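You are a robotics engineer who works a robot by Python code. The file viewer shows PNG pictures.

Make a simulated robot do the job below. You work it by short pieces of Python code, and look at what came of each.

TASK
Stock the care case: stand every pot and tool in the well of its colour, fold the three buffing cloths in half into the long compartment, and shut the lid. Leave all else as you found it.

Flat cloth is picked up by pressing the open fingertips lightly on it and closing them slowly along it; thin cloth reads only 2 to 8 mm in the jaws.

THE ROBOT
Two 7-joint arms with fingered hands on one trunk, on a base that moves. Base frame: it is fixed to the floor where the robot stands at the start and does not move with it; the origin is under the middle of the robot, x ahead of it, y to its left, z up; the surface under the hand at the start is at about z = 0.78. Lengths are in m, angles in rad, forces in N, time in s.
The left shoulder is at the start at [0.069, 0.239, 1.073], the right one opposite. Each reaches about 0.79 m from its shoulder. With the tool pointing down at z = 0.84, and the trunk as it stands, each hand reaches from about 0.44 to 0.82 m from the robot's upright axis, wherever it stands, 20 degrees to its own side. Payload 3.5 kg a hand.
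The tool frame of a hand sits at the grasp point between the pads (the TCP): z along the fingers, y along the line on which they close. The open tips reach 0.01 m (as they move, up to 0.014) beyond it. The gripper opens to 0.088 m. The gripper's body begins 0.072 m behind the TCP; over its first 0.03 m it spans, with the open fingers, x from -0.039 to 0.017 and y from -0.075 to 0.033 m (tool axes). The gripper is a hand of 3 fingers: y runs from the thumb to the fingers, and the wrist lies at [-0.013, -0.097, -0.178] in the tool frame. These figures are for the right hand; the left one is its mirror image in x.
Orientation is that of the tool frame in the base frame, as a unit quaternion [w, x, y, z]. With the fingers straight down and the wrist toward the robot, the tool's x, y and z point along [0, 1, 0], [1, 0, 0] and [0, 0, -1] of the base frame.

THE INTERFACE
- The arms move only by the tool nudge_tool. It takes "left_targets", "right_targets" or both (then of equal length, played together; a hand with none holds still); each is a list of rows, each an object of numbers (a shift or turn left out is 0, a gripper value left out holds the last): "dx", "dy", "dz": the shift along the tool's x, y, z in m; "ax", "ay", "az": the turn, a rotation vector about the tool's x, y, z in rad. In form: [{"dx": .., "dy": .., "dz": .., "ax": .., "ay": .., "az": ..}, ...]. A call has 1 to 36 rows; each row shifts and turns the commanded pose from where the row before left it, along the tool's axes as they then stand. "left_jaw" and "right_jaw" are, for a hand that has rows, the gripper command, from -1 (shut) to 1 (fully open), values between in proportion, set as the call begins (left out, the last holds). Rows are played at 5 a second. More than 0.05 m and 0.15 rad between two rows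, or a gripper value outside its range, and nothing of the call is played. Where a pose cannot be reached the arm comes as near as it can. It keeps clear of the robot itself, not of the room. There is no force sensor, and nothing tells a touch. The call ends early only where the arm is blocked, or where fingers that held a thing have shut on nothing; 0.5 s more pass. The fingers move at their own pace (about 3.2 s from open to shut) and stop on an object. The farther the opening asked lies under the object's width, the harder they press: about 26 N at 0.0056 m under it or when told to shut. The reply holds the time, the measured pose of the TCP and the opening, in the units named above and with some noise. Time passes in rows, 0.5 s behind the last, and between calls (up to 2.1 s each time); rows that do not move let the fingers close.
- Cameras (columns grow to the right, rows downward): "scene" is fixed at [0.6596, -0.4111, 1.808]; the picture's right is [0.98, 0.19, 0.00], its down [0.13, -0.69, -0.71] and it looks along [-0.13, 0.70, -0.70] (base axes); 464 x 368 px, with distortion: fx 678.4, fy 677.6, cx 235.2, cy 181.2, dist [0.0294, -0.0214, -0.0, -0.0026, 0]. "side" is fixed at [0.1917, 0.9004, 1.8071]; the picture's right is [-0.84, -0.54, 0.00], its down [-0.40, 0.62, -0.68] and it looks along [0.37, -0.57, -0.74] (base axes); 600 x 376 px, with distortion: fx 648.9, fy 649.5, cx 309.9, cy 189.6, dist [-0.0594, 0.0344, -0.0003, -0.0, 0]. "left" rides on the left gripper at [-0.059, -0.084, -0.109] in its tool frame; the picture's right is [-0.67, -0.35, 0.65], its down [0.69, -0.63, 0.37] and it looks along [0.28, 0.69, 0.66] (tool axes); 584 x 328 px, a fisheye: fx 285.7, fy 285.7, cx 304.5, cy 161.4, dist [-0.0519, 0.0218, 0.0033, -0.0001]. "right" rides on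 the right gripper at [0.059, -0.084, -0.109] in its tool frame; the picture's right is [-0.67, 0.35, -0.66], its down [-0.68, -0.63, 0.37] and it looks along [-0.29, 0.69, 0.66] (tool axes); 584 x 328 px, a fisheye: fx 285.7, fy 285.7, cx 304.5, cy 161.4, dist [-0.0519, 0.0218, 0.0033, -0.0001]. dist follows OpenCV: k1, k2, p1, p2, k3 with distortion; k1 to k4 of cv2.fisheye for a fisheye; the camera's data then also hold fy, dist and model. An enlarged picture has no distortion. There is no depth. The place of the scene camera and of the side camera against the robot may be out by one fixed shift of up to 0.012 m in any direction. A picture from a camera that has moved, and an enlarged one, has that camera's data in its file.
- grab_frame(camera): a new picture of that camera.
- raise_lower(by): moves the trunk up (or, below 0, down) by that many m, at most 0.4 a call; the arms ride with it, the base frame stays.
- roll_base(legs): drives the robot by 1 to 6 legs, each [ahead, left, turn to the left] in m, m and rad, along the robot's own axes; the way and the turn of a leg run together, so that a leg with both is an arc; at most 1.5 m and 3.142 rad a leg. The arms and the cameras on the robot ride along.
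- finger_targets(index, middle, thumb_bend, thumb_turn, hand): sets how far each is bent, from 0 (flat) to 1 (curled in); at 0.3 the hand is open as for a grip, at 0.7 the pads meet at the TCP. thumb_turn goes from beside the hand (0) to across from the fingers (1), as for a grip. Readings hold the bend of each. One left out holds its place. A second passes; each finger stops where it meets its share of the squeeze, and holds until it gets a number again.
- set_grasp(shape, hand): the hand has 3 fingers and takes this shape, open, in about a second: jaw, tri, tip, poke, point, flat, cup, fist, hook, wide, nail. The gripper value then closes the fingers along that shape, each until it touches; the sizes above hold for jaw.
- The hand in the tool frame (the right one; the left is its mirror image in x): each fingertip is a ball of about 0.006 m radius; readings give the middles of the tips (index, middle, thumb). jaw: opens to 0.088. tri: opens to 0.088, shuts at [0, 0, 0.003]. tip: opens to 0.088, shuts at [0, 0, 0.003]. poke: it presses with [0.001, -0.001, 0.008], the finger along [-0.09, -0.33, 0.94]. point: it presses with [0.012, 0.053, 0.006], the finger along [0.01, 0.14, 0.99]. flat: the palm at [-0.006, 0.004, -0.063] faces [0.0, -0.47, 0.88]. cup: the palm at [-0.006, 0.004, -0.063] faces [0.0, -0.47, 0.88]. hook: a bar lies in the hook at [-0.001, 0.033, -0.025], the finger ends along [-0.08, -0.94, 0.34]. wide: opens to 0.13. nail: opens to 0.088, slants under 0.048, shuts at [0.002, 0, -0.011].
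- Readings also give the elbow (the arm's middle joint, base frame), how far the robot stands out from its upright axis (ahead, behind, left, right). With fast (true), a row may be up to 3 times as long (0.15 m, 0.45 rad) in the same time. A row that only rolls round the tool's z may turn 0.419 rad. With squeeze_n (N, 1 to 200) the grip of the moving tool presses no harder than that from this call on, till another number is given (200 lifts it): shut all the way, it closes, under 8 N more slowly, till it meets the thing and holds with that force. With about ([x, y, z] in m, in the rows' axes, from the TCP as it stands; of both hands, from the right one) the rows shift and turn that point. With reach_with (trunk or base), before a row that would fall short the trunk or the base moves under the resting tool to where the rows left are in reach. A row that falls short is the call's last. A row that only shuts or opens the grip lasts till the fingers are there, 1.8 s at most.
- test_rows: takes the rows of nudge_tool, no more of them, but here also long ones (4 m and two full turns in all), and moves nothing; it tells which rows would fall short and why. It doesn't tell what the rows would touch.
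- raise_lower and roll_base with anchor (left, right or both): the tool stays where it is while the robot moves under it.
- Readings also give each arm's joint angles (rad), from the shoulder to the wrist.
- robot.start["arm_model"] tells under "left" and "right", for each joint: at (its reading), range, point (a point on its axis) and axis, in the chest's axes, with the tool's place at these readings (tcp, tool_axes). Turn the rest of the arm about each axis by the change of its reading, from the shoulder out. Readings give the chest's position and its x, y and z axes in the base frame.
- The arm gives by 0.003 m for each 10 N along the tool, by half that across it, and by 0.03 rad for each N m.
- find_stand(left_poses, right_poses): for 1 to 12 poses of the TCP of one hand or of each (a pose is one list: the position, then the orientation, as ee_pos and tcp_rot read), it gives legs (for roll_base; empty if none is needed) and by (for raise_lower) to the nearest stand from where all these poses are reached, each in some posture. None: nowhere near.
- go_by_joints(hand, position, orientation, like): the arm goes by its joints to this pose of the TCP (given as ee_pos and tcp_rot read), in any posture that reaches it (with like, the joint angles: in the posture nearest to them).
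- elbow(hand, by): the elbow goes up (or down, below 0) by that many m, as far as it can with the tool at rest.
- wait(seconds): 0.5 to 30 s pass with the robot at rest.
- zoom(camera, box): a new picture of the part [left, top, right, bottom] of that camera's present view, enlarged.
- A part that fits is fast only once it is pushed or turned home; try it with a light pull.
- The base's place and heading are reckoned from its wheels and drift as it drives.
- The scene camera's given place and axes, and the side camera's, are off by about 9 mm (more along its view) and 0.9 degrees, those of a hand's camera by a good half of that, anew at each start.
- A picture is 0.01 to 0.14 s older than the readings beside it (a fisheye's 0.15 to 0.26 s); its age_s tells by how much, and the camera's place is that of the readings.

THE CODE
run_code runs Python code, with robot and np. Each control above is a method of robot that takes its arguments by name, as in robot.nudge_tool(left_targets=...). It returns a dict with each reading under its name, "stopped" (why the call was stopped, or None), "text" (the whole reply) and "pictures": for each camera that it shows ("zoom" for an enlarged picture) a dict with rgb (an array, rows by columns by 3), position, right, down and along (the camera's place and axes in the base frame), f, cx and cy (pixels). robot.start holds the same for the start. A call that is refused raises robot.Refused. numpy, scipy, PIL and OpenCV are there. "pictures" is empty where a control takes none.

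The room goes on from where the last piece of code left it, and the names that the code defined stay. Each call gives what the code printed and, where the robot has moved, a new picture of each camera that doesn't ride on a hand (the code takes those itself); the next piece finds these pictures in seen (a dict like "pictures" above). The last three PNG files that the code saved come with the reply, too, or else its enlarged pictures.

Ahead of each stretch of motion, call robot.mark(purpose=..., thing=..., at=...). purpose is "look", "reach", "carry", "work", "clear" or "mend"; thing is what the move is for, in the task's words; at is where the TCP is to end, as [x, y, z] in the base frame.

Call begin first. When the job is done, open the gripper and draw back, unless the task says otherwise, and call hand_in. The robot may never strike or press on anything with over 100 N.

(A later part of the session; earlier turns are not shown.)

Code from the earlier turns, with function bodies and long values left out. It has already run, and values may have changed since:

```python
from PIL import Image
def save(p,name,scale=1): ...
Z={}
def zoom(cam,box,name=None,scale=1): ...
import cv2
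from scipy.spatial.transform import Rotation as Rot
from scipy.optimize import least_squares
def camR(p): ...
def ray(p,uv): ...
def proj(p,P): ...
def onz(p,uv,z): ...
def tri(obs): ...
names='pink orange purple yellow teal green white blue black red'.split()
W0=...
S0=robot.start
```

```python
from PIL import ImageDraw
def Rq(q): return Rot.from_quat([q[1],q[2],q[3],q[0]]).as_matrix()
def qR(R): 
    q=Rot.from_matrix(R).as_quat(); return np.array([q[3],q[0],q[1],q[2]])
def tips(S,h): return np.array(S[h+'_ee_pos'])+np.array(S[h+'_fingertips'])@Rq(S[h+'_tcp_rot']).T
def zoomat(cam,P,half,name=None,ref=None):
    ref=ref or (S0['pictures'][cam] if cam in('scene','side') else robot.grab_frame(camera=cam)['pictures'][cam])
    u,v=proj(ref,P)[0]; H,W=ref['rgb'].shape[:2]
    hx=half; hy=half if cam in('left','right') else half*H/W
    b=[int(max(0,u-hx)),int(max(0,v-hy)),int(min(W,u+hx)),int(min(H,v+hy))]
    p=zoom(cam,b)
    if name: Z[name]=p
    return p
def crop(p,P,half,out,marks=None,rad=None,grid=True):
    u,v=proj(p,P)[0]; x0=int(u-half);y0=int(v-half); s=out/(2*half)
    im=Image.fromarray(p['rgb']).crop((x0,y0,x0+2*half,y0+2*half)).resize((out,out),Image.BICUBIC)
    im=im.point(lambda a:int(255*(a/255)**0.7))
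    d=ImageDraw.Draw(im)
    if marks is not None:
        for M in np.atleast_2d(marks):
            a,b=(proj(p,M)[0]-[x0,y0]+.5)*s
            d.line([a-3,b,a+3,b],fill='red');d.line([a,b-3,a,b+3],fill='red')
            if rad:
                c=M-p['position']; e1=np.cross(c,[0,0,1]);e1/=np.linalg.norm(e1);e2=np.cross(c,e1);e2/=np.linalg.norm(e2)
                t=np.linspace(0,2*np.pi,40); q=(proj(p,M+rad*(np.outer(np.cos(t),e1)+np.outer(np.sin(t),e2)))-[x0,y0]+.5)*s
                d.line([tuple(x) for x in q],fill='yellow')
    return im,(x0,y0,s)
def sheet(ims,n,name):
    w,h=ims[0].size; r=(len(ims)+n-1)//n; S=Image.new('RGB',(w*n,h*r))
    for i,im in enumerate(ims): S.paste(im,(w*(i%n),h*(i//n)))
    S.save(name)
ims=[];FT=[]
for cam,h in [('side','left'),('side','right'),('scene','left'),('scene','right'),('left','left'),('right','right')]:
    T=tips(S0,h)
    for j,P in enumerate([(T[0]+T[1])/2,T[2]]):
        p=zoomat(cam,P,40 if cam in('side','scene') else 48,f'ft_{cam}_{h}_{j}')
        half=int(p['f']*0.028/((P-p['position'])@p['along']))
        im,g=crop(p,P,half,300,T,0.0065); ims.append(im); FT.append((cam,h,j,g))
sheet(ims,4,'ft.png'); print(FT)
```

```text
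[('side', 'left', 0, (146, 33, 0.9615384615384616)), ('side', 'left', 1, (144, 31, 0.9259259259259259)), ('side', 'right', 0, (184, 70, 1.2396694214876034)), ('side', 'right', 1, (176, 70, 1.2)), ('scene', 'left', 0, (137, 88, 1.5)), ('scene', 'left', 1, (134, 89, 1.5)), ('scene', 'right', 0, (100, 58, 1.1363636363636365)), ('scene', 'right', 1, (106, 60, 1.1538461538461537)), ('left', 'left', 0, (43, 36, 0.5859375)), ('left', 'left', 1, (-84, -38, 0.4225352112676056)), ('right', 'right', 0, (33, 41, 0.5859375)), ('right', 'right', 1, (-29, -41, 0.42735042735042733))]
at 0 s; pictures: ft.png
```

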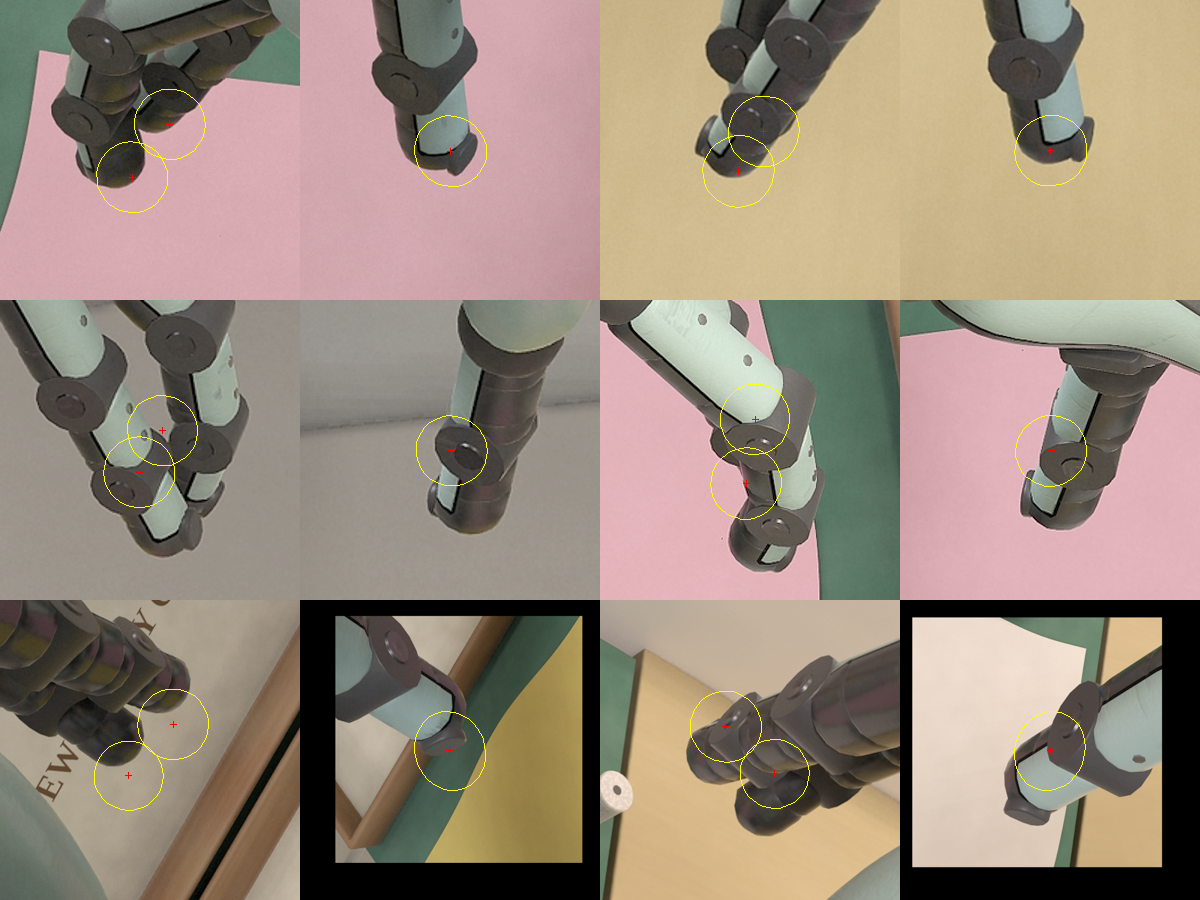

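```python
from scipy.ndimage import map_coordinates, gaussian_filter1d
CAMS=['side','scene','left','right']
COR={c:np.zeros(6) for c in CAMS}
def fix(p,cam,cor=None):
    c=COR[cam] if cor is None else cor
    R=camR(p); R2=R@Rot.from_rotvec(c[3:]).as_matrix()
    q=dict(p); q['position']=np.array(p['position'])+R@c[:3]; q['right'],q['down'],q['along']=R2.T; return q
def camof(k): return {'s':'side','c':'scene','l':'left','r':'right'}[k[0]] if not k.startswith('ft_') else k.split('_')[1]
# fingertip observations
picks={0:[(1,(113,155))],1:[(2,(133,137))],2:[(0,(134,145))],3:[(2,(150,131))],4:[(0,(165,225))],5:[(2,(170,201))],6:[(1,(162,240))],7:[(2,(158,197))],
8:[(None,(157,82),(173,124)),(None,(111,134),(128,175))],9:[(2,(133,115))],10:[(None,(119,152),(126,126)),(None,(168,203),(175,173))],11:[(2,(136,185))]}
KNOWN=[]
for i,L in picks.items():
    cam,h,j,(x0,y0,s)=FT[i]; p=Z[f'ft_{cam}_{h}_{j}']; T=tips(S0,h)
    for it in L:
        uv=np.array(it[1])/s-.5+[x0,y0]; k=it[0]
        if k is None: k=np.argmin(np.linalg.norm(proj(p,T)-(np.array(it[2])/s-.5+[x0,y0]),axis=1))
        KNOWN.append((cam,p,uv,T[k],0.0008))
PTS={} # name -> list of (cam,p,uv)
for i,n in enumerate(names):
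    PTS['w_'+n]=[(camof(k),Z[k],np.array(W0[k][i],float)) for k in W0]
def add(n,k,uv,sc=2): PTS.setdefault(n,[]).append((camof(k),Z[k],(np.array(uv,float)+.5)/sc-.5))
add('t_whNE','s_cloth',(461,308)); add('t_whNE','r_items',(57,882)); 
add('t_whSE','s_cloth',(511,55)); add('t_whSE','r_items',(928,1145))
add('t_pkNE','s_cloth',(397,679)); add('t_pkNE','c_cloth',(644,387)); add('t_pkNE','r_wells',(124,1004))
add('t_ySE','s_cloth',(396,724)); add('t_ySE','c_cloth',(629,350))
def BA0():
    pn=list(PTS); X0=[tri([(p,uv) for c,p,uv in PTS[n]])[0] for n in pn]
    x0=np.r_[np.concatenate([COR[c] for c in CAMS]),0.805,0.78,np.ravel(X0)]
    def res(x):
        C={c:x[6*i:6*i+6] for i,c in enumerate(CAMS)}; r=[]
        for c in CAMS:
            r+=list(C[c][:3]/(0.008 if c in('side','scene') else 0.004))+list(C[c][3:]/(0.01 if c in('side','scene') else 0.006))
        for c,p,uv,X,sg in KNOWN:
            q=fix(p,c,C[c]); r+=list((proj(q,X)[0]-uv)/q['f']*((X-q['position'])@q['along'])/sg)
        for i,n in enumerate(pn):
            X=x[26+3*i:29+3*i]
            for c,p,uv in PTS[n]:
                q=fix(p,c,C[c]); r+=list((proj(q,X)[0]-uv)/q['f']*((X-q['position'])@q['along'])/0.0006)
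            if n[0]=='w': r.append((X[2]-x[24])/0.0002)
            if n[0]=='t': r.append((X[2]-x[25])/0.0005)
        return np.array(r)
    s=least_squares(res,x0)
    for i,c in enumerate(CAMS): COR[c]=s.x[6*i:6*i+6]
    print('rms',np.sqrt(np.mean(s.fun**2)),s.x[24:26]); print(COR); print(s.fun[24:24+2*len(KNOWN)])
    return {n:s.x[26+3*i:29+3*i] for i,n in enumerate(pn)}
P3=BA0()
for k,v in P3.items(): print(k,v)
```

```text
rms 0.5590813042259102 [0.8089 0.7823]
{'side': array([ 0.0071,  0.0026,  0.0024, -0.0024, -0.0046, -0.0059]), 'scene': array([-0.0055, -0.0059,  0.0048,  0.0043,  0.0016, -0.0082]), 'left': array([ 0.0033,  0.0072,  0.0007, -0.0009, -0.0027, -0.006 ]), 'right': array([ 0.0035, -0.0051,  0.0003,  0.0017, -0.0106,  0.0022])}
[ 0.3225  0.4349  0.0098 -0.4322  0.6425  0.0936 -0.157  -0.5839 -0.9221 -0.6001  0.3416 -1.1244 -0.5553 -0.3413  0.9038  0.9575  0.2227  0.3673  0.5712
  0.4633 -0.1275 -0.4276 -0.4808  0.9137 -0.3589 -0.149   0.521  -1.3892]
w_pink [0.6661 0.2645 0.8089]
w_orange [0.6106 0.2327 0.8089]
w_purple [0.5527 0.2211 0.8089]
w_yellow [0.6383 0.3363 0.8089]
w_teal [0.5893 0.2865 0.809 ]
w_green [0.5249 0.2927 0.809 ]
w_white [0.5683 0.3403 0.809 ]
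w_blue [0.6104 0.4082 0.8089]
w_black [0.5476 0.3941 0.809 ]
w_red [0.4973 0.364  0.809 ]
t_whNE [0.5117 0.1304 0.7824]
t_whSE [ 0.5975 -0.1028  0.7823]
t_pkNE [0.4118 0.3882 0.7822]
t_ySE [0.397  0.4131 0.7825]
at 0 s; pictures: none, as the robot has not moved
```

```python
def ortho(p,z,xr,yr,res):
    xs=np.arange(xr[1],xr[0],-res); ys=np.arange(yr[1],yr[0],-res)
    X,Y=np.meshgrid(xs,ys,indexing='ij'); P=np.c_[X.ravel(),Y.ravel(),np.full(X.size,z)]
    uv=proj(p,P); bad=((P-p['position'])@p['along'])<0.01; uv[bad]=-10
    uv=uv.reshape(X.shape+(2,)).astype(np.float32)
    return cv2.remap(np.ascontiguousarray(p['rgb']),uv[...,0],uv[...,1],cv2.INTER_CUBIC)
def gridon(a,xr,yr,res,step=0.05):
    im=Image.fromarray(a); d=ImageDraw.Draw(im,'RGBA')
    for x in np.arange(np.ceil(xr[0]/step)*step,xr[1],step):
        v=(xr[1]-x)/res; d.line([0,v,im.width,v],fill=(255,255,255,70)); d.text((2,v),f'{x:.2f}',fill='cyan')
    for y in np.arange(np.ceil(yr[0]/step)*step,yr[1],step):
        u=(yr[1]-y)/res; d.line([u,0,u,im.height],fill=(255,255,255,70)); d.text((u+2,2),f'{y:.2f}',fill='cyan')
    return im
xr=(0.0,0.9);yr=(-0.3,0.85)
gridon(ortho(fix(S0['pictures']['side'],'side'),0.782,xr,yr,0.001),xr,yr,0.001).save('o1.png')
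gridon(ortho(fix(S0['pictures']['scene'],'scene'),0.782,xr,yr,0.001),xr,yr,0.001).save('o2.png')
gridon(ortho(fix(S0['pictures']['right'],'right'),0.782,xr,yr,0.001),xr,yr,0.001).save('o3.png')
```

```text
at 0 s; pictures: o1.png, o2.png, o3.png
```

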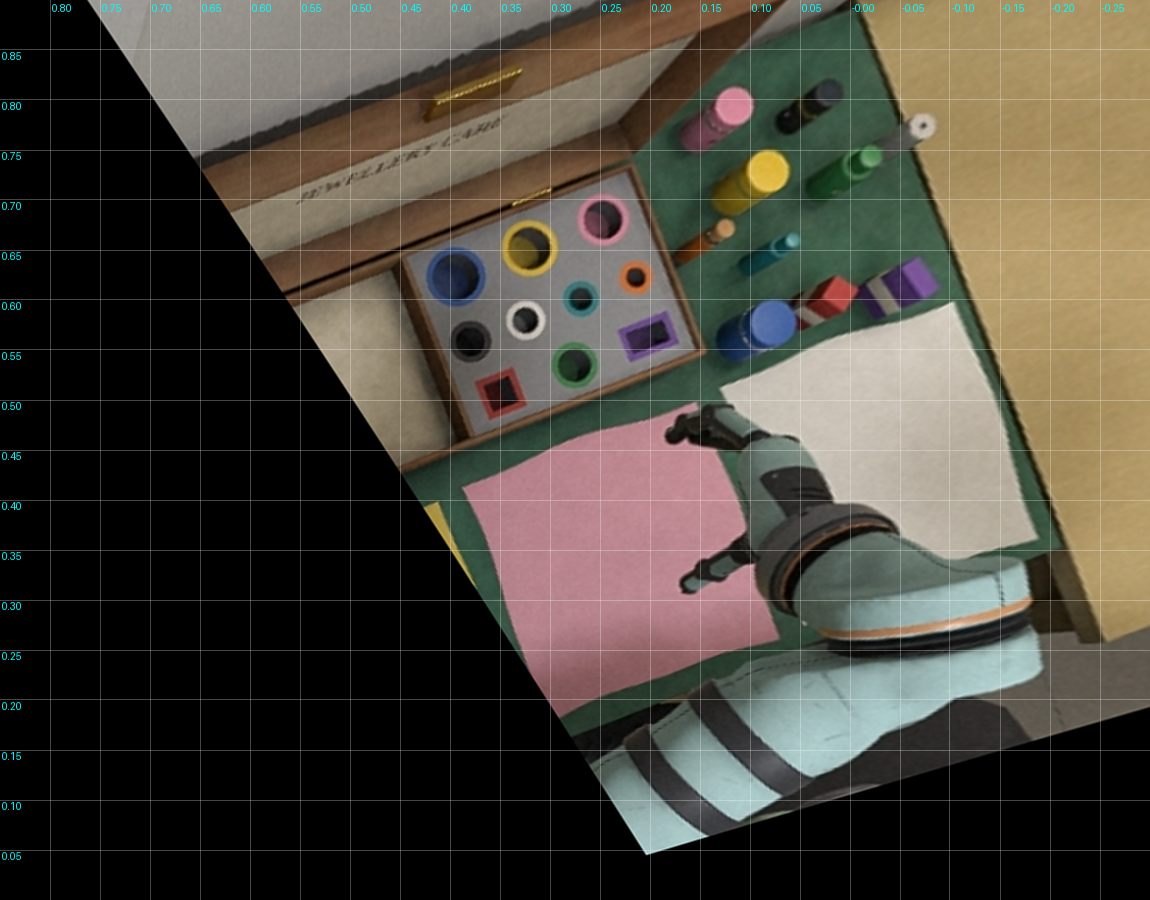

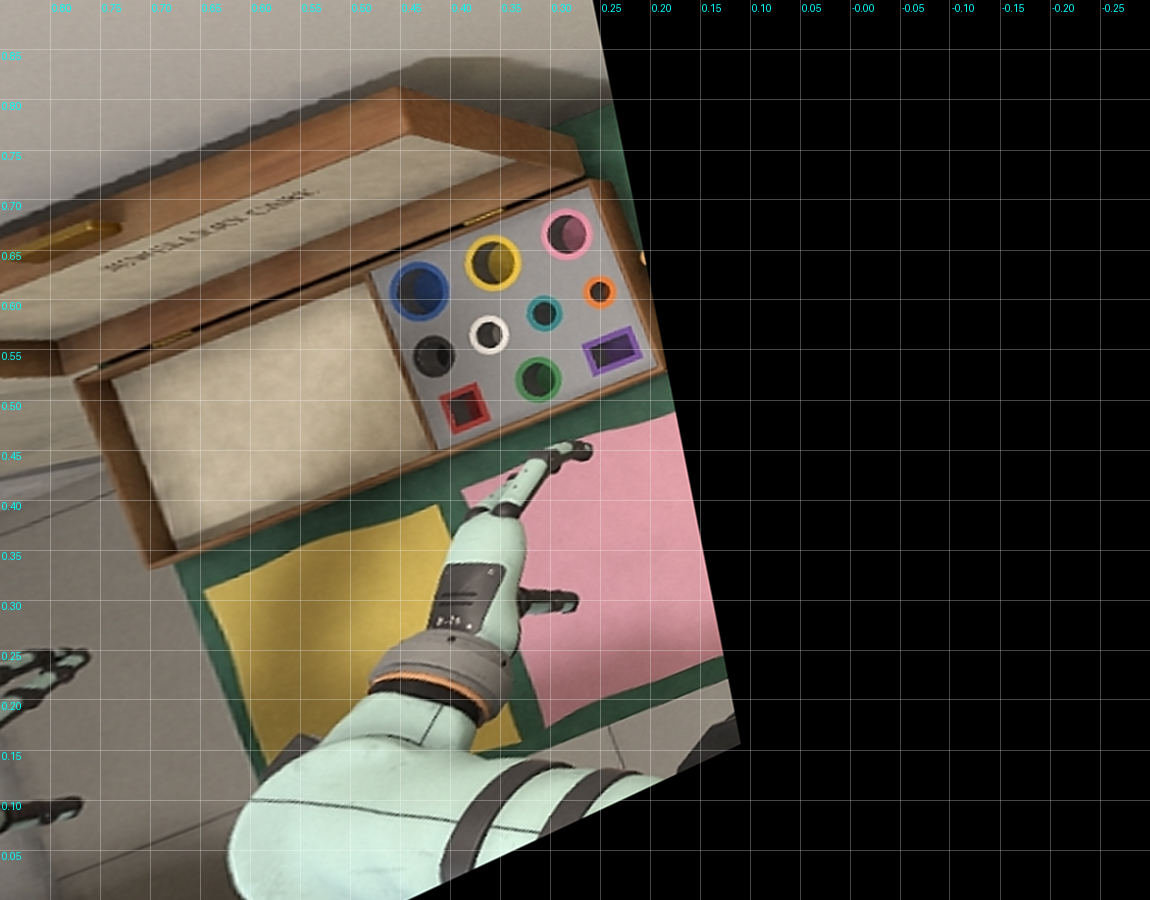

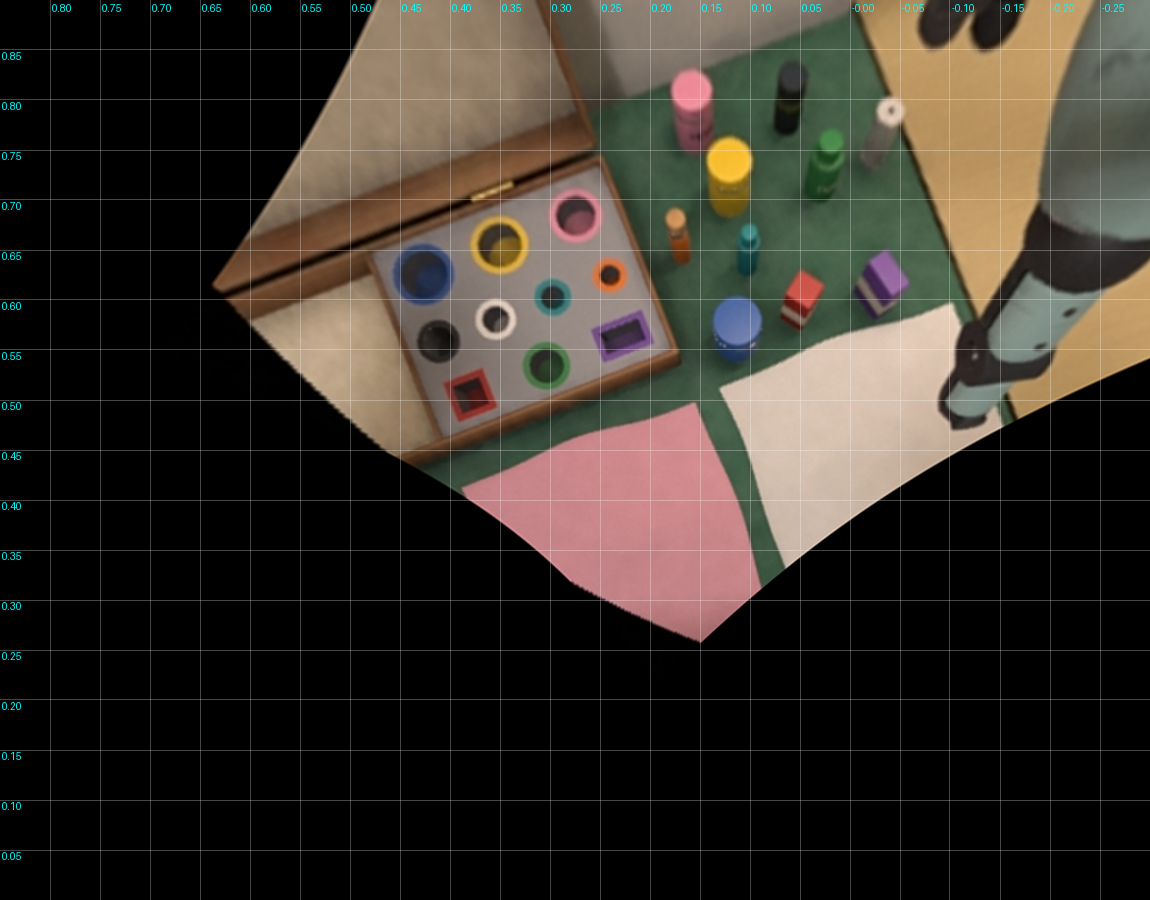

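```python
ZW=0.8089; ZT=0.7815
REF={'side':S0['pictures']['side'],'scene':S0['pictures']['scene'],'left':S0['pictures']['left'],'right':S0['pictures']['right']}
WZ={}
ims=[]
for n in names:
    for c in CAMS:
        p=zoomat(c,P3['w_'+n],40 if c in('side','scene') else 32,ref=fix(REF[c],c)); WZ[n,c]=p
for c in CAMS:
    for n in names:
        X=P3['w_'+n]; a=ortho(fix(WZ[n,c],c),ZW,(X[0]-.036,X[0]+.036),(X[1]-.036,X[1]+.036),0.0003)
        ims.append(Image.fromarray(a).resize((240,240)))
sheet(ims[:20],5,'w1.png'); sheet(ims[20:],5,'w2.png')
```

```text
at 0 s; pictures: w1.png, w2.png
```

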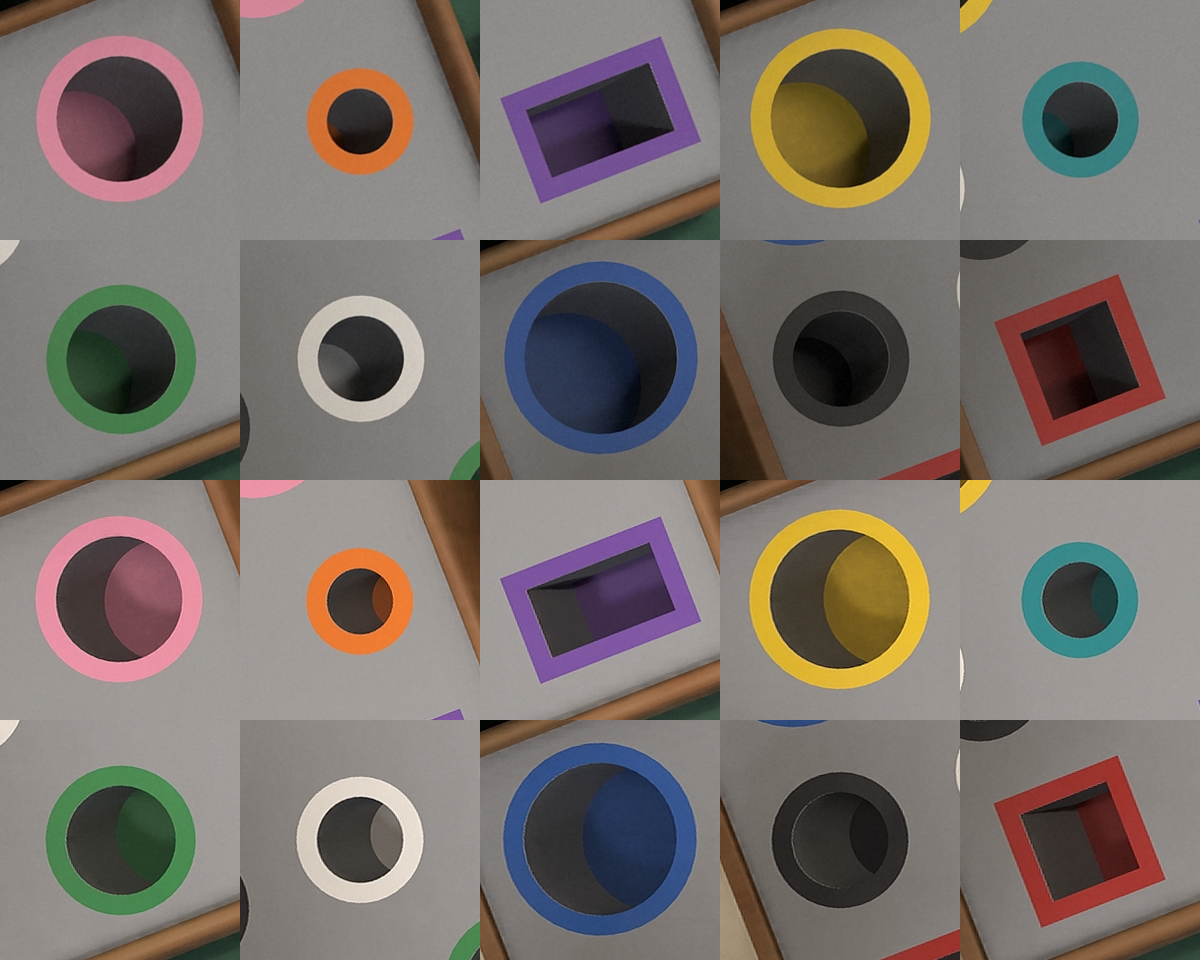

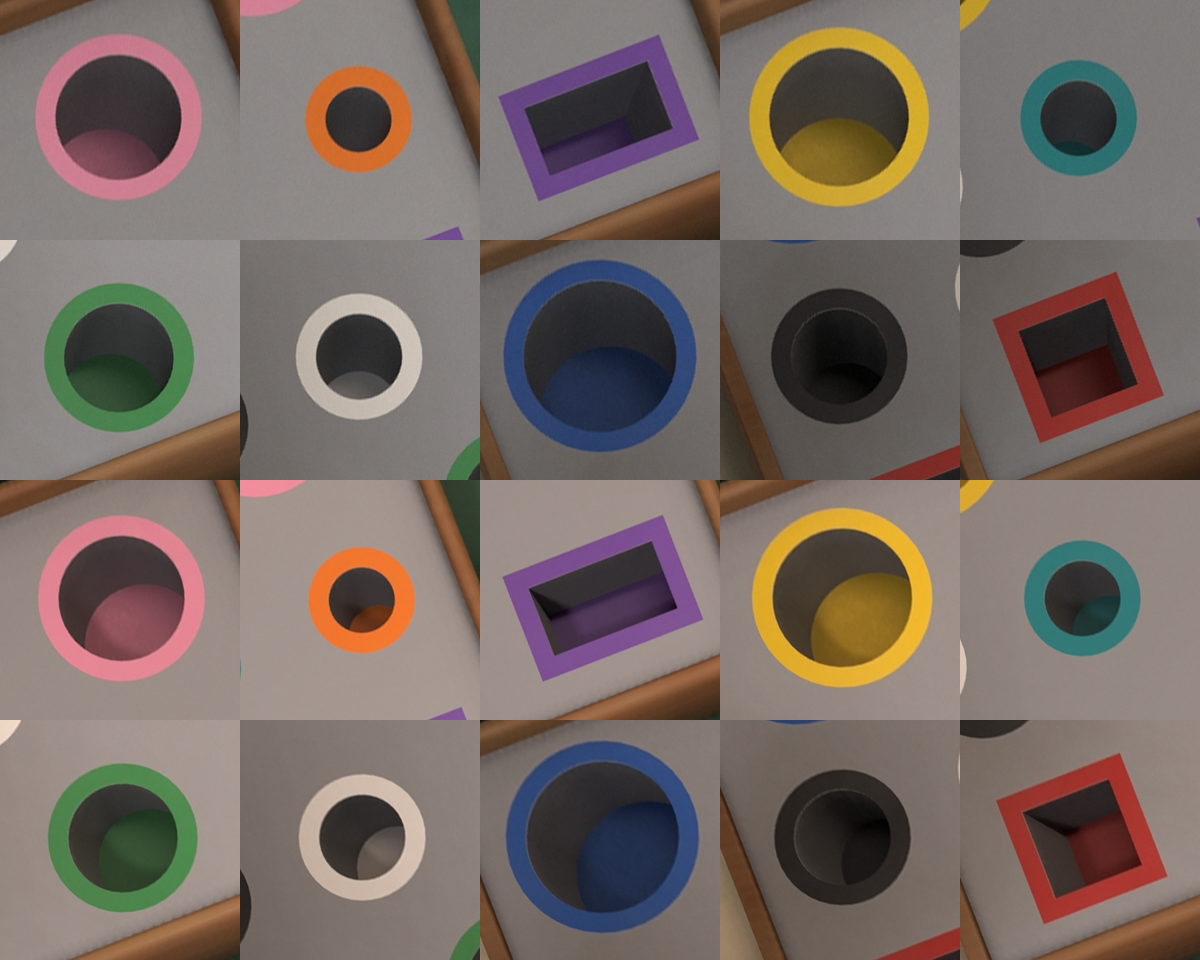

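```python
def samp(p,P):
    uv=proj(p,P); im=p['rgb'].astype(float)
    ok=(uv[:,0]>1)&(uv[:,1]>1)&(uv[:,0]<im.shape[1]-2)&(uv[:,1]<im.shape[0]-2)
    return np.stack([map_coordinates(im[...,k],[uv[:,1],uv[:,0]],order=1,mode='nearest') for k in range(3)],1),ok
def edges(p,P0,N,w=0.0025,n=51):
    # along normals N from points P0 find strongest colour step; returns offset, strength
    t=np.linspace(-w,w,n); P=P0[:,None,:]+N[:,None,:]*t[None,:,None]
    c,ok=samp(p,P.reshape(-1,3)); c=c.reshape(len(P0),n,3); ok=ok.reshape(len(P0),n).all(1)
    g=np.linalg.norm(gaussian_filter1d(c,1.8,axis=1,order=1,mode='nearest'),axis=2)
    k=np.clip(g.argmax(1),1,n-2); i=np.arange(len(k)); a,b,cc=g[i,k-1],g[i,k],g[i,k+1]
    off=t[k]+np.clip(0.5*(a-cc)/(a-2*b+cc-1e-9),-1,1)*(t[1]-t[0])
    return off,b*ok
def fitcircle(p,C,r,w=0.0025,arc=None,fixr=False,thr=0.8):
    th=np.linspace(0,2*np.pi,90,endpoint=False) if arc is None else np.linspace(arc[0],arc[1],60)
    N=np.c_[np.cos(th),np.sin(th),0*th]; C=np.array(C,float)
    for it,ww in enumerate((w,w*0.6)):
        off,g=edges(p,C+r*N,N,ww); m=g>thr
        if m.sum()<12: return C,r,9,0
        Q=(C+(r+off[:,None])*N)[m]
        f=lambda x:np.hypot(Q[:,0]-x[0],Q[:,1]-x[1])-(r if fixr else x[2])
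        s=least_squares(f,[C[0],C[1],r],loss='cauchy',f_scale=0.00015); C[:2]=s.x[:2]; r=r if fixr else s.x[2]
    return C,r,np.median(np.abs(s.fun)),np.mean(np.abs(s.fun)<0.0003)*m.mean()
def fitrect(p,C,a,b,ang,w=0.0025,fixs=False):
    C=np.array(C,float)
    for ww in (w,w*0.6):
        e1=np.array([np.cos(ang),np.sin(ang),0]);e2=np.array([-np.sin(ang),np.cos(ang),0]); t=np.linspace(-.8,.8,20)[:,None]
        P=np.r_[C+a*e1+t*b*e2,C-a*e1+t*b*e2,C+b*e2+t*a*e1,C-b*e2+t*a*e1]; N=np.repeat([e1,-e1,e2,-e2],20,0); sd=np.repeat(range(4),20)
        off,g=edges(p,P,N,ww); m=g>0.8; Q=(P+off[:,None]*N)[m]; sd=sd[m]
        def f(x):
            d=Q[:,:2]-x[:2]; u=d@[np.cos(x[4]),np.sin(x[4])]; v=d@[-np.sin(x[4]),np.cos(x[4])]
            A,B=(a,b) if fixs else x[2:4]
            return np.choose(sd,[u-A,-u-A,v-B,-v-B])
        s=least_squares(f,[C[0],C[1],a,b,ang],loss='cauchy',f_scale=0.00015,x_scale=[1,1,1,1,50]); C[:2]=s.x[:2]; a,b,ang=s.x[2:]
    return C,a,b,ang,np.median(np.abs(s.fun)),np.mean(np.abs(s.fun)<0.0003)*m.mean()
RO={'pink':.025,'orange':.016,'yellow':.027,'teal':.0175,'green':.0225,'white':.019,'blue':.029,'black':.0205}
RR={'purple':(.0165,.0255),'red':(.0197,.0197)}
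A0=np.radians(21)
for n in names:
    PTS['w_'+n]=[]; o=[]
    for c in CAMS:
        q=fix(WZ[n,c],c)
        if n in RO:
            C,r,e,f=fitcircle(q,P3['w_'+n],RO[n]); C2,r2,e2,f2=fitcircle(q,C,r-0.006,w=0.0015); o.append(np.r_[(C-P3['w_'+n])[:2]*1e3,r*1e3,r2*1e3,f].round(2))
        else:
            C,a,b,an,e,f=fitrect(q,P3['w_'+n],*RR[n],A0); r2=fitrect(q,C,a-.006,b-.006,an,w=0.0015); o.append(np.r_[(C-P3['w_'+n])[:2]*1e3,a*1e3,b*1e3,r2[1]*1e3,r2[2]*1e3,np.degrees(an),f].round(2))
        PTS['w_'+n].append((c,WZ[n,c],proj(q,C)[0]))
    print(n,*o)
P3=BA0()
for k,v in P3.items(): print(k,v)
```

```text
pink [ 0.34  0.19 24.99 18.9   1.  ] [ 0.25  0.46 25.03 18.94  1.  ] [ 0.89  0.59 24.94 18.84  1.  ] [ 0.55 -0.27 24.96 18.87  1.  ]
orange [-0.45  0.12 15.98  9.89  1.  ] [-0.41  0.21 16.01  9.93  1.  ] [ 0.21  0.57 15.94  9.84  1.  ] [-0.01 -0.36 15.93  9.87  1.  ]
purple [ 0.01 -0.19 16.97 25.96 10.93 19.86 21.15  1.  ] [-0.04 -0.19 16.98 25.98 10.95 19.86 21.19  1.  ] [ 0.58  0.38 16.92 25.92 10.83 19.83 21.07  1.  ] [ 0.52 -0.86 16.93 25.91 10.84 19.87 21.15  1.  ]
yellow [ 0.5  -0.03 26.99 20.91  1.  ] [ 0.22  0.3  27.02 20.94  1.  ] [ 0.91  0.4  26.94 20.85  1.  ] [ 0.71 -0.51 26.98 20.86  1.  ]
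teal [ 0.07  0.06 17.48 11.39  1.  ] [-0.02  0.14 17.49 11.4   1.  ] [ 0.54  0.57 17.44 11.33  1.  ] [ 0.48 -0.6  17.42 11.36  1.  ]
green [ 0.13 -0.17 22.47 16.39  1.  ] [-0.1  -0.12 22.5  16.4   1.  ] [ 0.65  0.45 22.44 16.35  1.  ] [ 0.61 -0.72 22.41 16.34  1.  ]
white [ 0.37 -0.1  19.   12.93  1.  ] [ 0.04  0.11 19.03 12.95  1.  ] [ 0.98  0.42 18.98 12.9   1.  ] [ 0.73 -0.55 18.98 12.87  1.  ]
blue [ 0.67 -0.15 28.97 22.89  1.  ] [ 0.22  0.17 28.98 22.87  1.  ] [ 1.19  0.17 28.89 22.78  1.  ] [ 0.93 -0.57 28.89 22.76  1.  ]
black [ 0.37 -0.14 20.47 14.36  1.  ] [-0.05  0.08 20.48 14.54  1.  ] [ 1.05  0.34 20.41 14.26  1.  ] [ 0.78 -0.62 20.41 14.47  1.  ]
red [ 0.09  0.2  19.94 19.95 13.92 13.85 21.12  1.  ] [-0.3   0.17 19.96 19.95 13.92 13.82 21.15  1.  ] [ 0.85  0.68 19.89 19.91 13.8  13.88 21.05  1.  ] [ 0.55 -0.49 19.88 19.89 13.79 13.83 21.19  1.  ]
rms 0.41788381418602033 [0.8083 0.7821]
{'side': array([ 0.0062,  0.0017,  0.002 , -0.0034, -0.0037, -0.0067]), 'scene': array([-0.0046, -0.0064,  0.0034,  0.0037,  0.001 , -0.0065]), 'left': array([ 0.003 ,  0.0069,  0.0004, -0.0023,  0.    , -0.0061]), 'right': array([ 0.0037, -0.0053,  0.0003,  0.0006, -0.0125,  0.0011])}
[ 0.275   0.4973 -0.1569 -0.2998  0.5964  0.1004 -0.2835 -0.4489 -1.1958 -0.4154  0.2092 -0.7256 -0.6004 -0.6283  1.061   0.8978  0.0361  0.4282  0.3793
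  0.4973 -0.1945 -0.5135 -0.2261  0.9996 -0.0963 -0.0505  0.5365 -1.2762]
w_pink [0.6662 0.2645 0.8083]
w_orange [0.61   0.2326 0.8083]
w_purple [0.5525 0.2206 0.8083]
w_yellow [0.6384 0.3362 0.8083]
w_teal [0.5892 0.2863 0.8083]
w_green [0.5248 0.2924 0.8083]
w_white [0.5684 0.3401 0.8083]
w_blue [0.6106 0.408  0.8083]
w_black [0.5476 0.3939 0.8083]
w_red [0.4971 0.3641 0.8083]
t_whNE [0.5111 0.1305 0.7822]
t_whSE [ 0.5969 -0.1026  0.7821]
t_pkNE [0.4111 0.3884 0.782 ]
t_ySE [0.3967 0.413  0.7821]
at 0 s; pictures: none, as the robot has not moved
```

```python
ZW=0.8083
IR={'pink':(672,190),'yellow':(641,377),'black':(897,373),'orange':(392,355),'teal':(560,552),'green':(890,552),'white':(1039,609),'blue':(320,733),'red':(588,810),'purple':(828,945)}
IS={'pink':(133,180),'yellow':(229,188),'black':(188,101),'orange':(261,255),'teal':(324,205),'green':(285,101),'white':(287,48),'blue':(405,265),'red':(417,193.5),'purple':(450.5,123)}
IT={}
for n in IR:
    X,e=tri([(fix(Z['r_items'],'right'),(np.array(IR[n])+.5)/2-.5),(fix(Z['s_items'],'side'),IS[n])]); IT[n]=X; print(n,X,np.array(e))
IZ={};ims=[]
for c in ('side','right','left'):
    for n in names:
        X=IT[n]-[0,0,0.02]
        try:
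            p=zoomat(c,X,40 if c=='side' else 30,ref=fix(REF[c],c)); IZ[n,c]=p
            q=fix(p,c); half=int(q['f']*0.042/((X-q['position'])@q['along']))
            ims.append(crop(q,X,half,240,IT[n])[0])
        except Exception as e: ims.append(Image.new('RGB',(240,240))); print(n,c,e)
sheet(ims,5,'it.png')
```

```text
pink [0.7627 0.1537 0.8303] [0.0001 0.0001]
yellow [0.7023 0.1198 0.827 ] [0. 0.]
black [0.7769 0.0626 0.8289] [0.0002 0.0002]
orange [0.6445 0.1675 0.8352] [0.0001 0.0001]
teal [0.6337 0.1022 0.8343] [0.0007 0.0007]
green [0.7116 0.03   0.8369] [0.0002 0.0002]
white [ 0.7436 -0.0242  0.8322] [0.0006 0.0006]
blue [0.5599 0.1129 0.8246] [0.0006 0.0006]
red [0.5858 0.052  0.8289] [0.0001 0.0001]
purple [ 0.5999 -0.0231  0.8304] [0.0001 0.0001]
at 0 s; pictures: it.png
```

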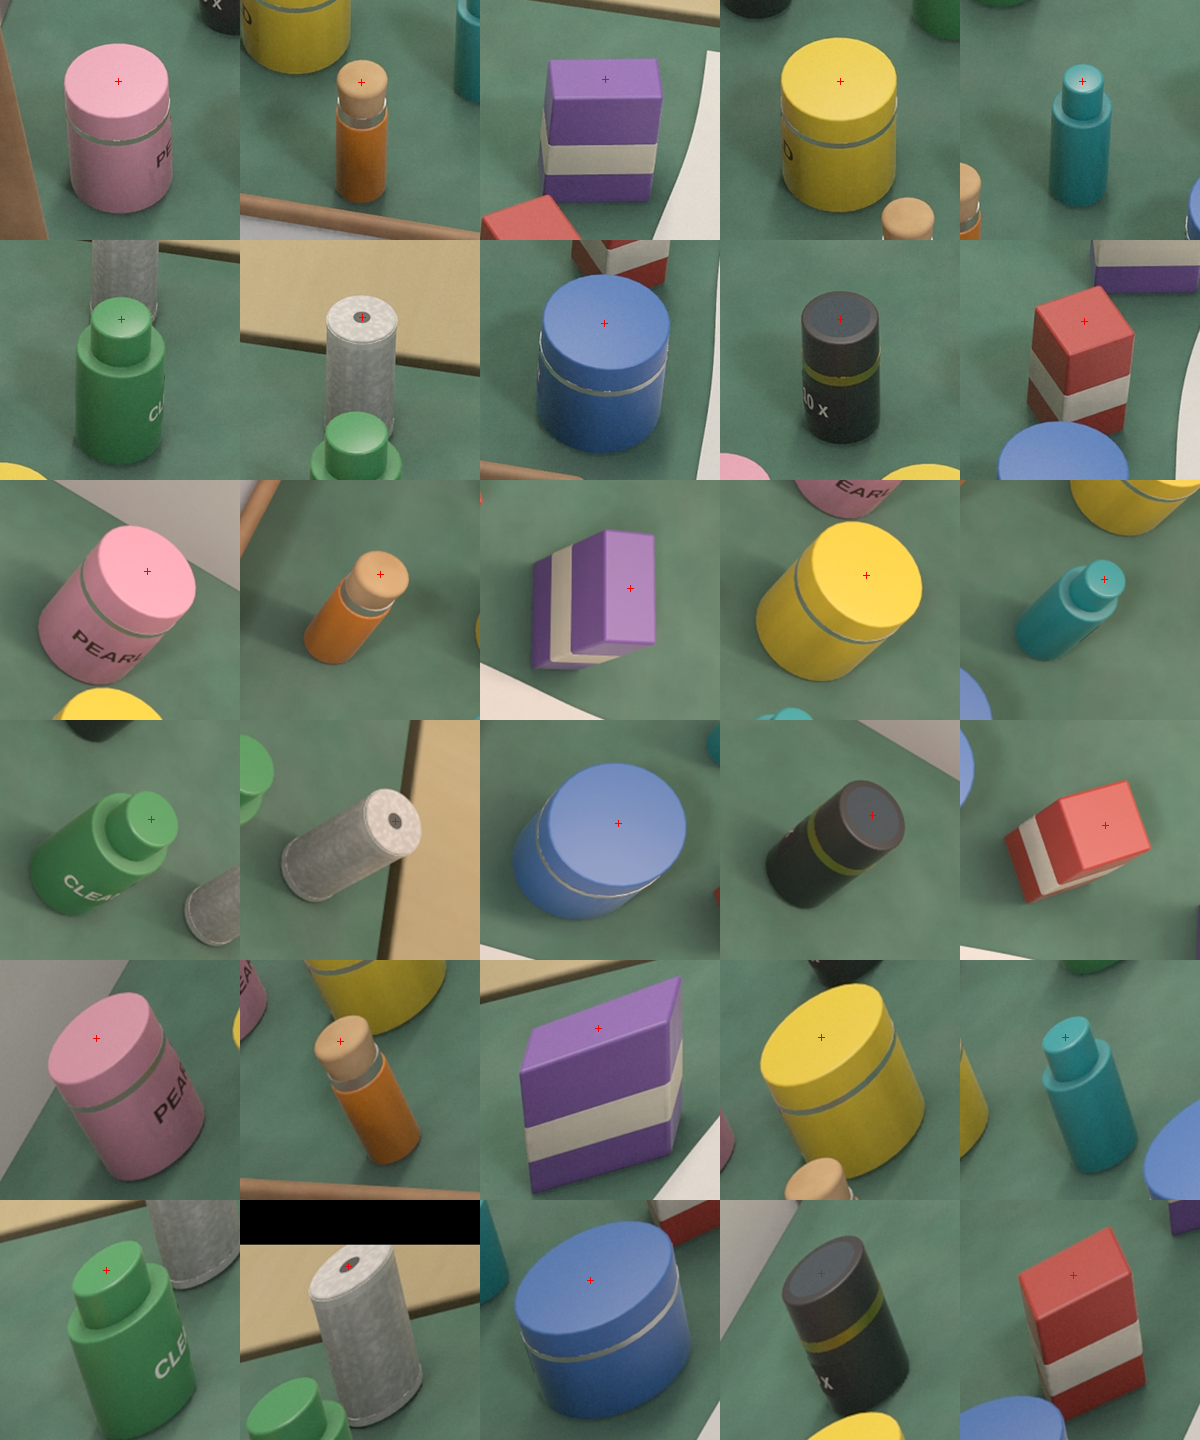

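```python
RB={'pink':.0175,'yellow':.0195,'black':.013,'orange':.0085,'teal':.010,'green':.015,'white':.0115,'blue':.0215}
def cylfit(pics,C,r,z0,z1,w=0.002,fixr=False):
    C=np.array(C[:2],float)
    for ww in (w,w*.6):
        rows=[]
        for q in pics:
            o=q['position'][:2]; d=C-o; D=np.linalg.norm(d); a=np.arctan2(-d[1],-d[0])
            for sg in(1,-1):
                t=a+sg*np.arccos(r/D); N=np.array([np.cos(t),np.sin(t),0]); zs=np.linspace(z0,z1,14)
                P=np.c_[np.tile(C+r*N[:2],(14,1)),zs]; off,g=edges(q,P,np.tile(N,(14,1)),ww)
                if (g>0.5).sum()>4: rows.append((N[:2],np.median(off[g>0.5])))
        A=np.array([[*N,0 if fixr else 1] for N,o in rows]); b=np.array([o for N,o in rows]); x=np.linalg.lstsq(A,b,rcond=None)[0]
        C+=x[:2]; r+=x[2]
    return C,r,(A@x-b)*1e3
def heightfit(q,C,r,z,far,w=0.003):
    d=C[:2]-q['position'][:2]; a=np.arctan2(d[1],d[0])+(0 if far else np.pi); t=a+np.linspace(-.6,.6,15)
    P=np.c_[C[0]+r*np.cos(t),C[1]+r*np.sin(t),np.full(15,z)]
    off,g=edges(q,P,np.tile([0,0,1.],(15,1)),w); return z+np.median(off)
ITEM={}
for n in RB:
    pics=[fix(IZ[n,c],c) for c in('side','right','left')]
    C,r,e=cylfit(pics,IT[n],RB[n],0.79,0.81)
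    zb=[heightfit(q,C,r,0.7805,False) for q in pics]
    ITEM[n]=dict(c=C,r=r,top=IT[n][2])
    print(n,C,round(r,5),e.round(2),np.array(zb), (C-IT[n][:2])*1e3)
ims=[]
for n in('red','purple'):
    for c in('side','right','left'):
        X=IT[n]; ims.append(gridon(ortho(fix(IZ[n,c],c),X[2],(X[0]-.03,X[0]+.03),(X[1]-.03,X[1]+.03),0.00015),(X[0]-.03,X[0]+.03),(X[1]-.03,X[1]+.03),0.00015,0.01).resize((400,400)))
sheet(ims,3,'bx.png')
```

```text
pink [0.7642 0.1532] 0.01797 [ 0.19 -0.05  0.03 -0.26 -0.19  0.27] [0.7808 0.7803 0.7806] [ 1.5738 -0.4491]
yellow [0.7031 0.1196] 0.01997 [ 0.14 -0.02  0.11 -0.09 -0.23  0.09] [0.7812 0.781  0.7813] [ 0.7128 -0.1597]
black [0.7769 0.0625] 0.01344 [ 0.15 -0.21  0.27 -0.24 -0.39  0.41] [0.7812 0.7806 0.7797] [ 0.053  -0.1455]
orange [0.6443 0.167 ] 0.00893 [ 0.08 -0.05  0.02 -0.11 -0.08  0.14] [0.781  0.7811 0.781 ] [-0.1428 -0.4937]
teal [0.6335 0.1021] 0.0104 [ 0.08 -0.   -0.03 -0.11 -0.04  0.1 ] [0.7803 0.7811 0.7814] [-0.2253 -0.0611]
green [0.7115 0.03  ] 0.01537 [ 0.06 -0.14  0.12 -0.17 -0.16  0.29] [0.7793 0.7795 0.7804] [-0.0963  0.0278]
white [ 0.7433 -0.0244] 0.01191 [ 0.31 -0.07  0.23 -0.36 -0.52  0.41] [0.7789 0.781  0.7813] [-0.2614 -0.1155]
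blue [0.559  0.1128] 0.02177 [ 0.02  0.19 -0.07  0.09  0.03 -0.26] [0.781  0.7825 0.7818] [-0.8574 -0.1106]
at 0 s; pictures: bx.png
```

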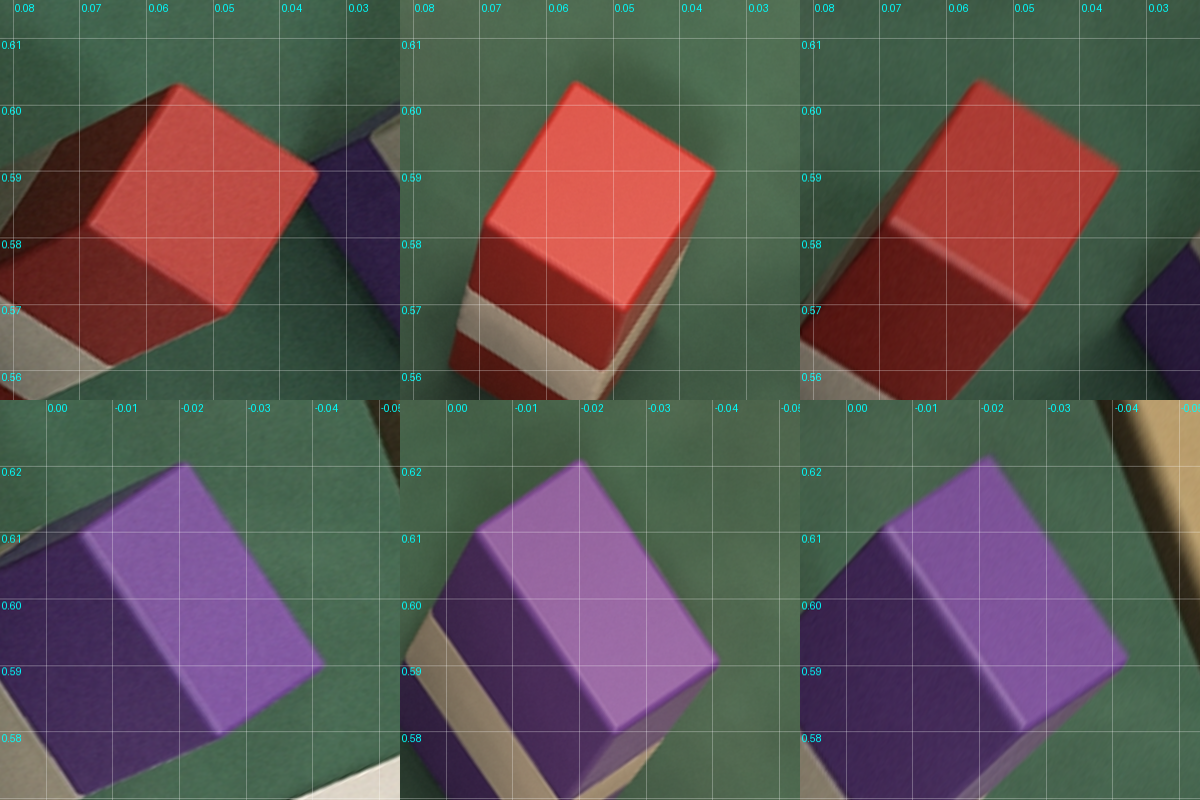

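```python
for n,(a,b,an) in {'red':(.0128,.0128,-32),'purple':(.019,.0098,35)}.items():
    for c in('side','right','left'):
        r=fitrect(fix(IZ[n,c],c),IT[n],a,b,np.radians(an),w=0.0015); print(n,c,r[0],np.array(r[1:3]),np.degrees(r[3]),r[4:])
A=np.radians(21.13); U=np.array([np.cos(A),np.sin(A),0]); V=np.array([-np.sin(A),np.cos(A),0]); ZZ=np.array([0,0,1.])
RT=np.array([U,V,ZZ]).T
def T2B(p): return np.asarray(p,float)@RT.T
def B2T(p): return np.asarray(p,float)@RT
for n,c,b in [('s_lid','side',[100,125,290,376]),('s_tab','side',[150,215,230,285]),('c_tab','scene',[300,115,375,180])]:
    p=zoom(c,b,n,2)
p=zoom('scene',[300,240,420,368],'c_lidR',2)
p=zoom('left',[150,200,380,328],'l_lidL',2)
ims=[Image.open(n+'.png') for n in('s_tab','c_tab')]
S=Image.new('RGB',(1200+928,754)); S.paste(ims[0],(0,0)); S.paste(ims[1],(1200,0)); S.save('tabs.png')
save(Z['s_lid'],'s_lid.png',2); save(Z['c_lidR'],'c_lidR.png',2)
```

```text
red side [0.5861 0.0516 0.8289] [0.0127 0.0129] -32.597869429633576 (np.float64(3.4284833217249414e-05), np.float64(0.975))
red right [0.5867 0.0523 0.8289] [0.0127 0.0125] -32.57702054578925 (np.float64(2.3988931431113622e-05), np.float64(1.0))
red left [0.5865 0.0515 0.8289] [0.0129 0.0129] -32.374145775507515 (np.float64(3.8075806413579404e-05), np.float64(0.9875))
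purple side [ 0.6    -0.0234  0.8304] [0.0188 0.0097] 34.1598150418165 (np.float64(8.412701786246913e-05), np.float64(0.9625))
purple right [ 0.601  -0.0228  0.8304] [0.0184 0.0094] 34.36012503997672 (np.float64(2.8738648648087006e-05), np.float64(0.9375))
purple left [ 0.6011 -0.024   0.8304] [0.0187 0.0096] 34.246587950010834 (np.float64(0.0001106586990182552), np.float64(0.925))
at 0 s; pictures: l_lidL.png, s_lid.png, c_lidR.png
```

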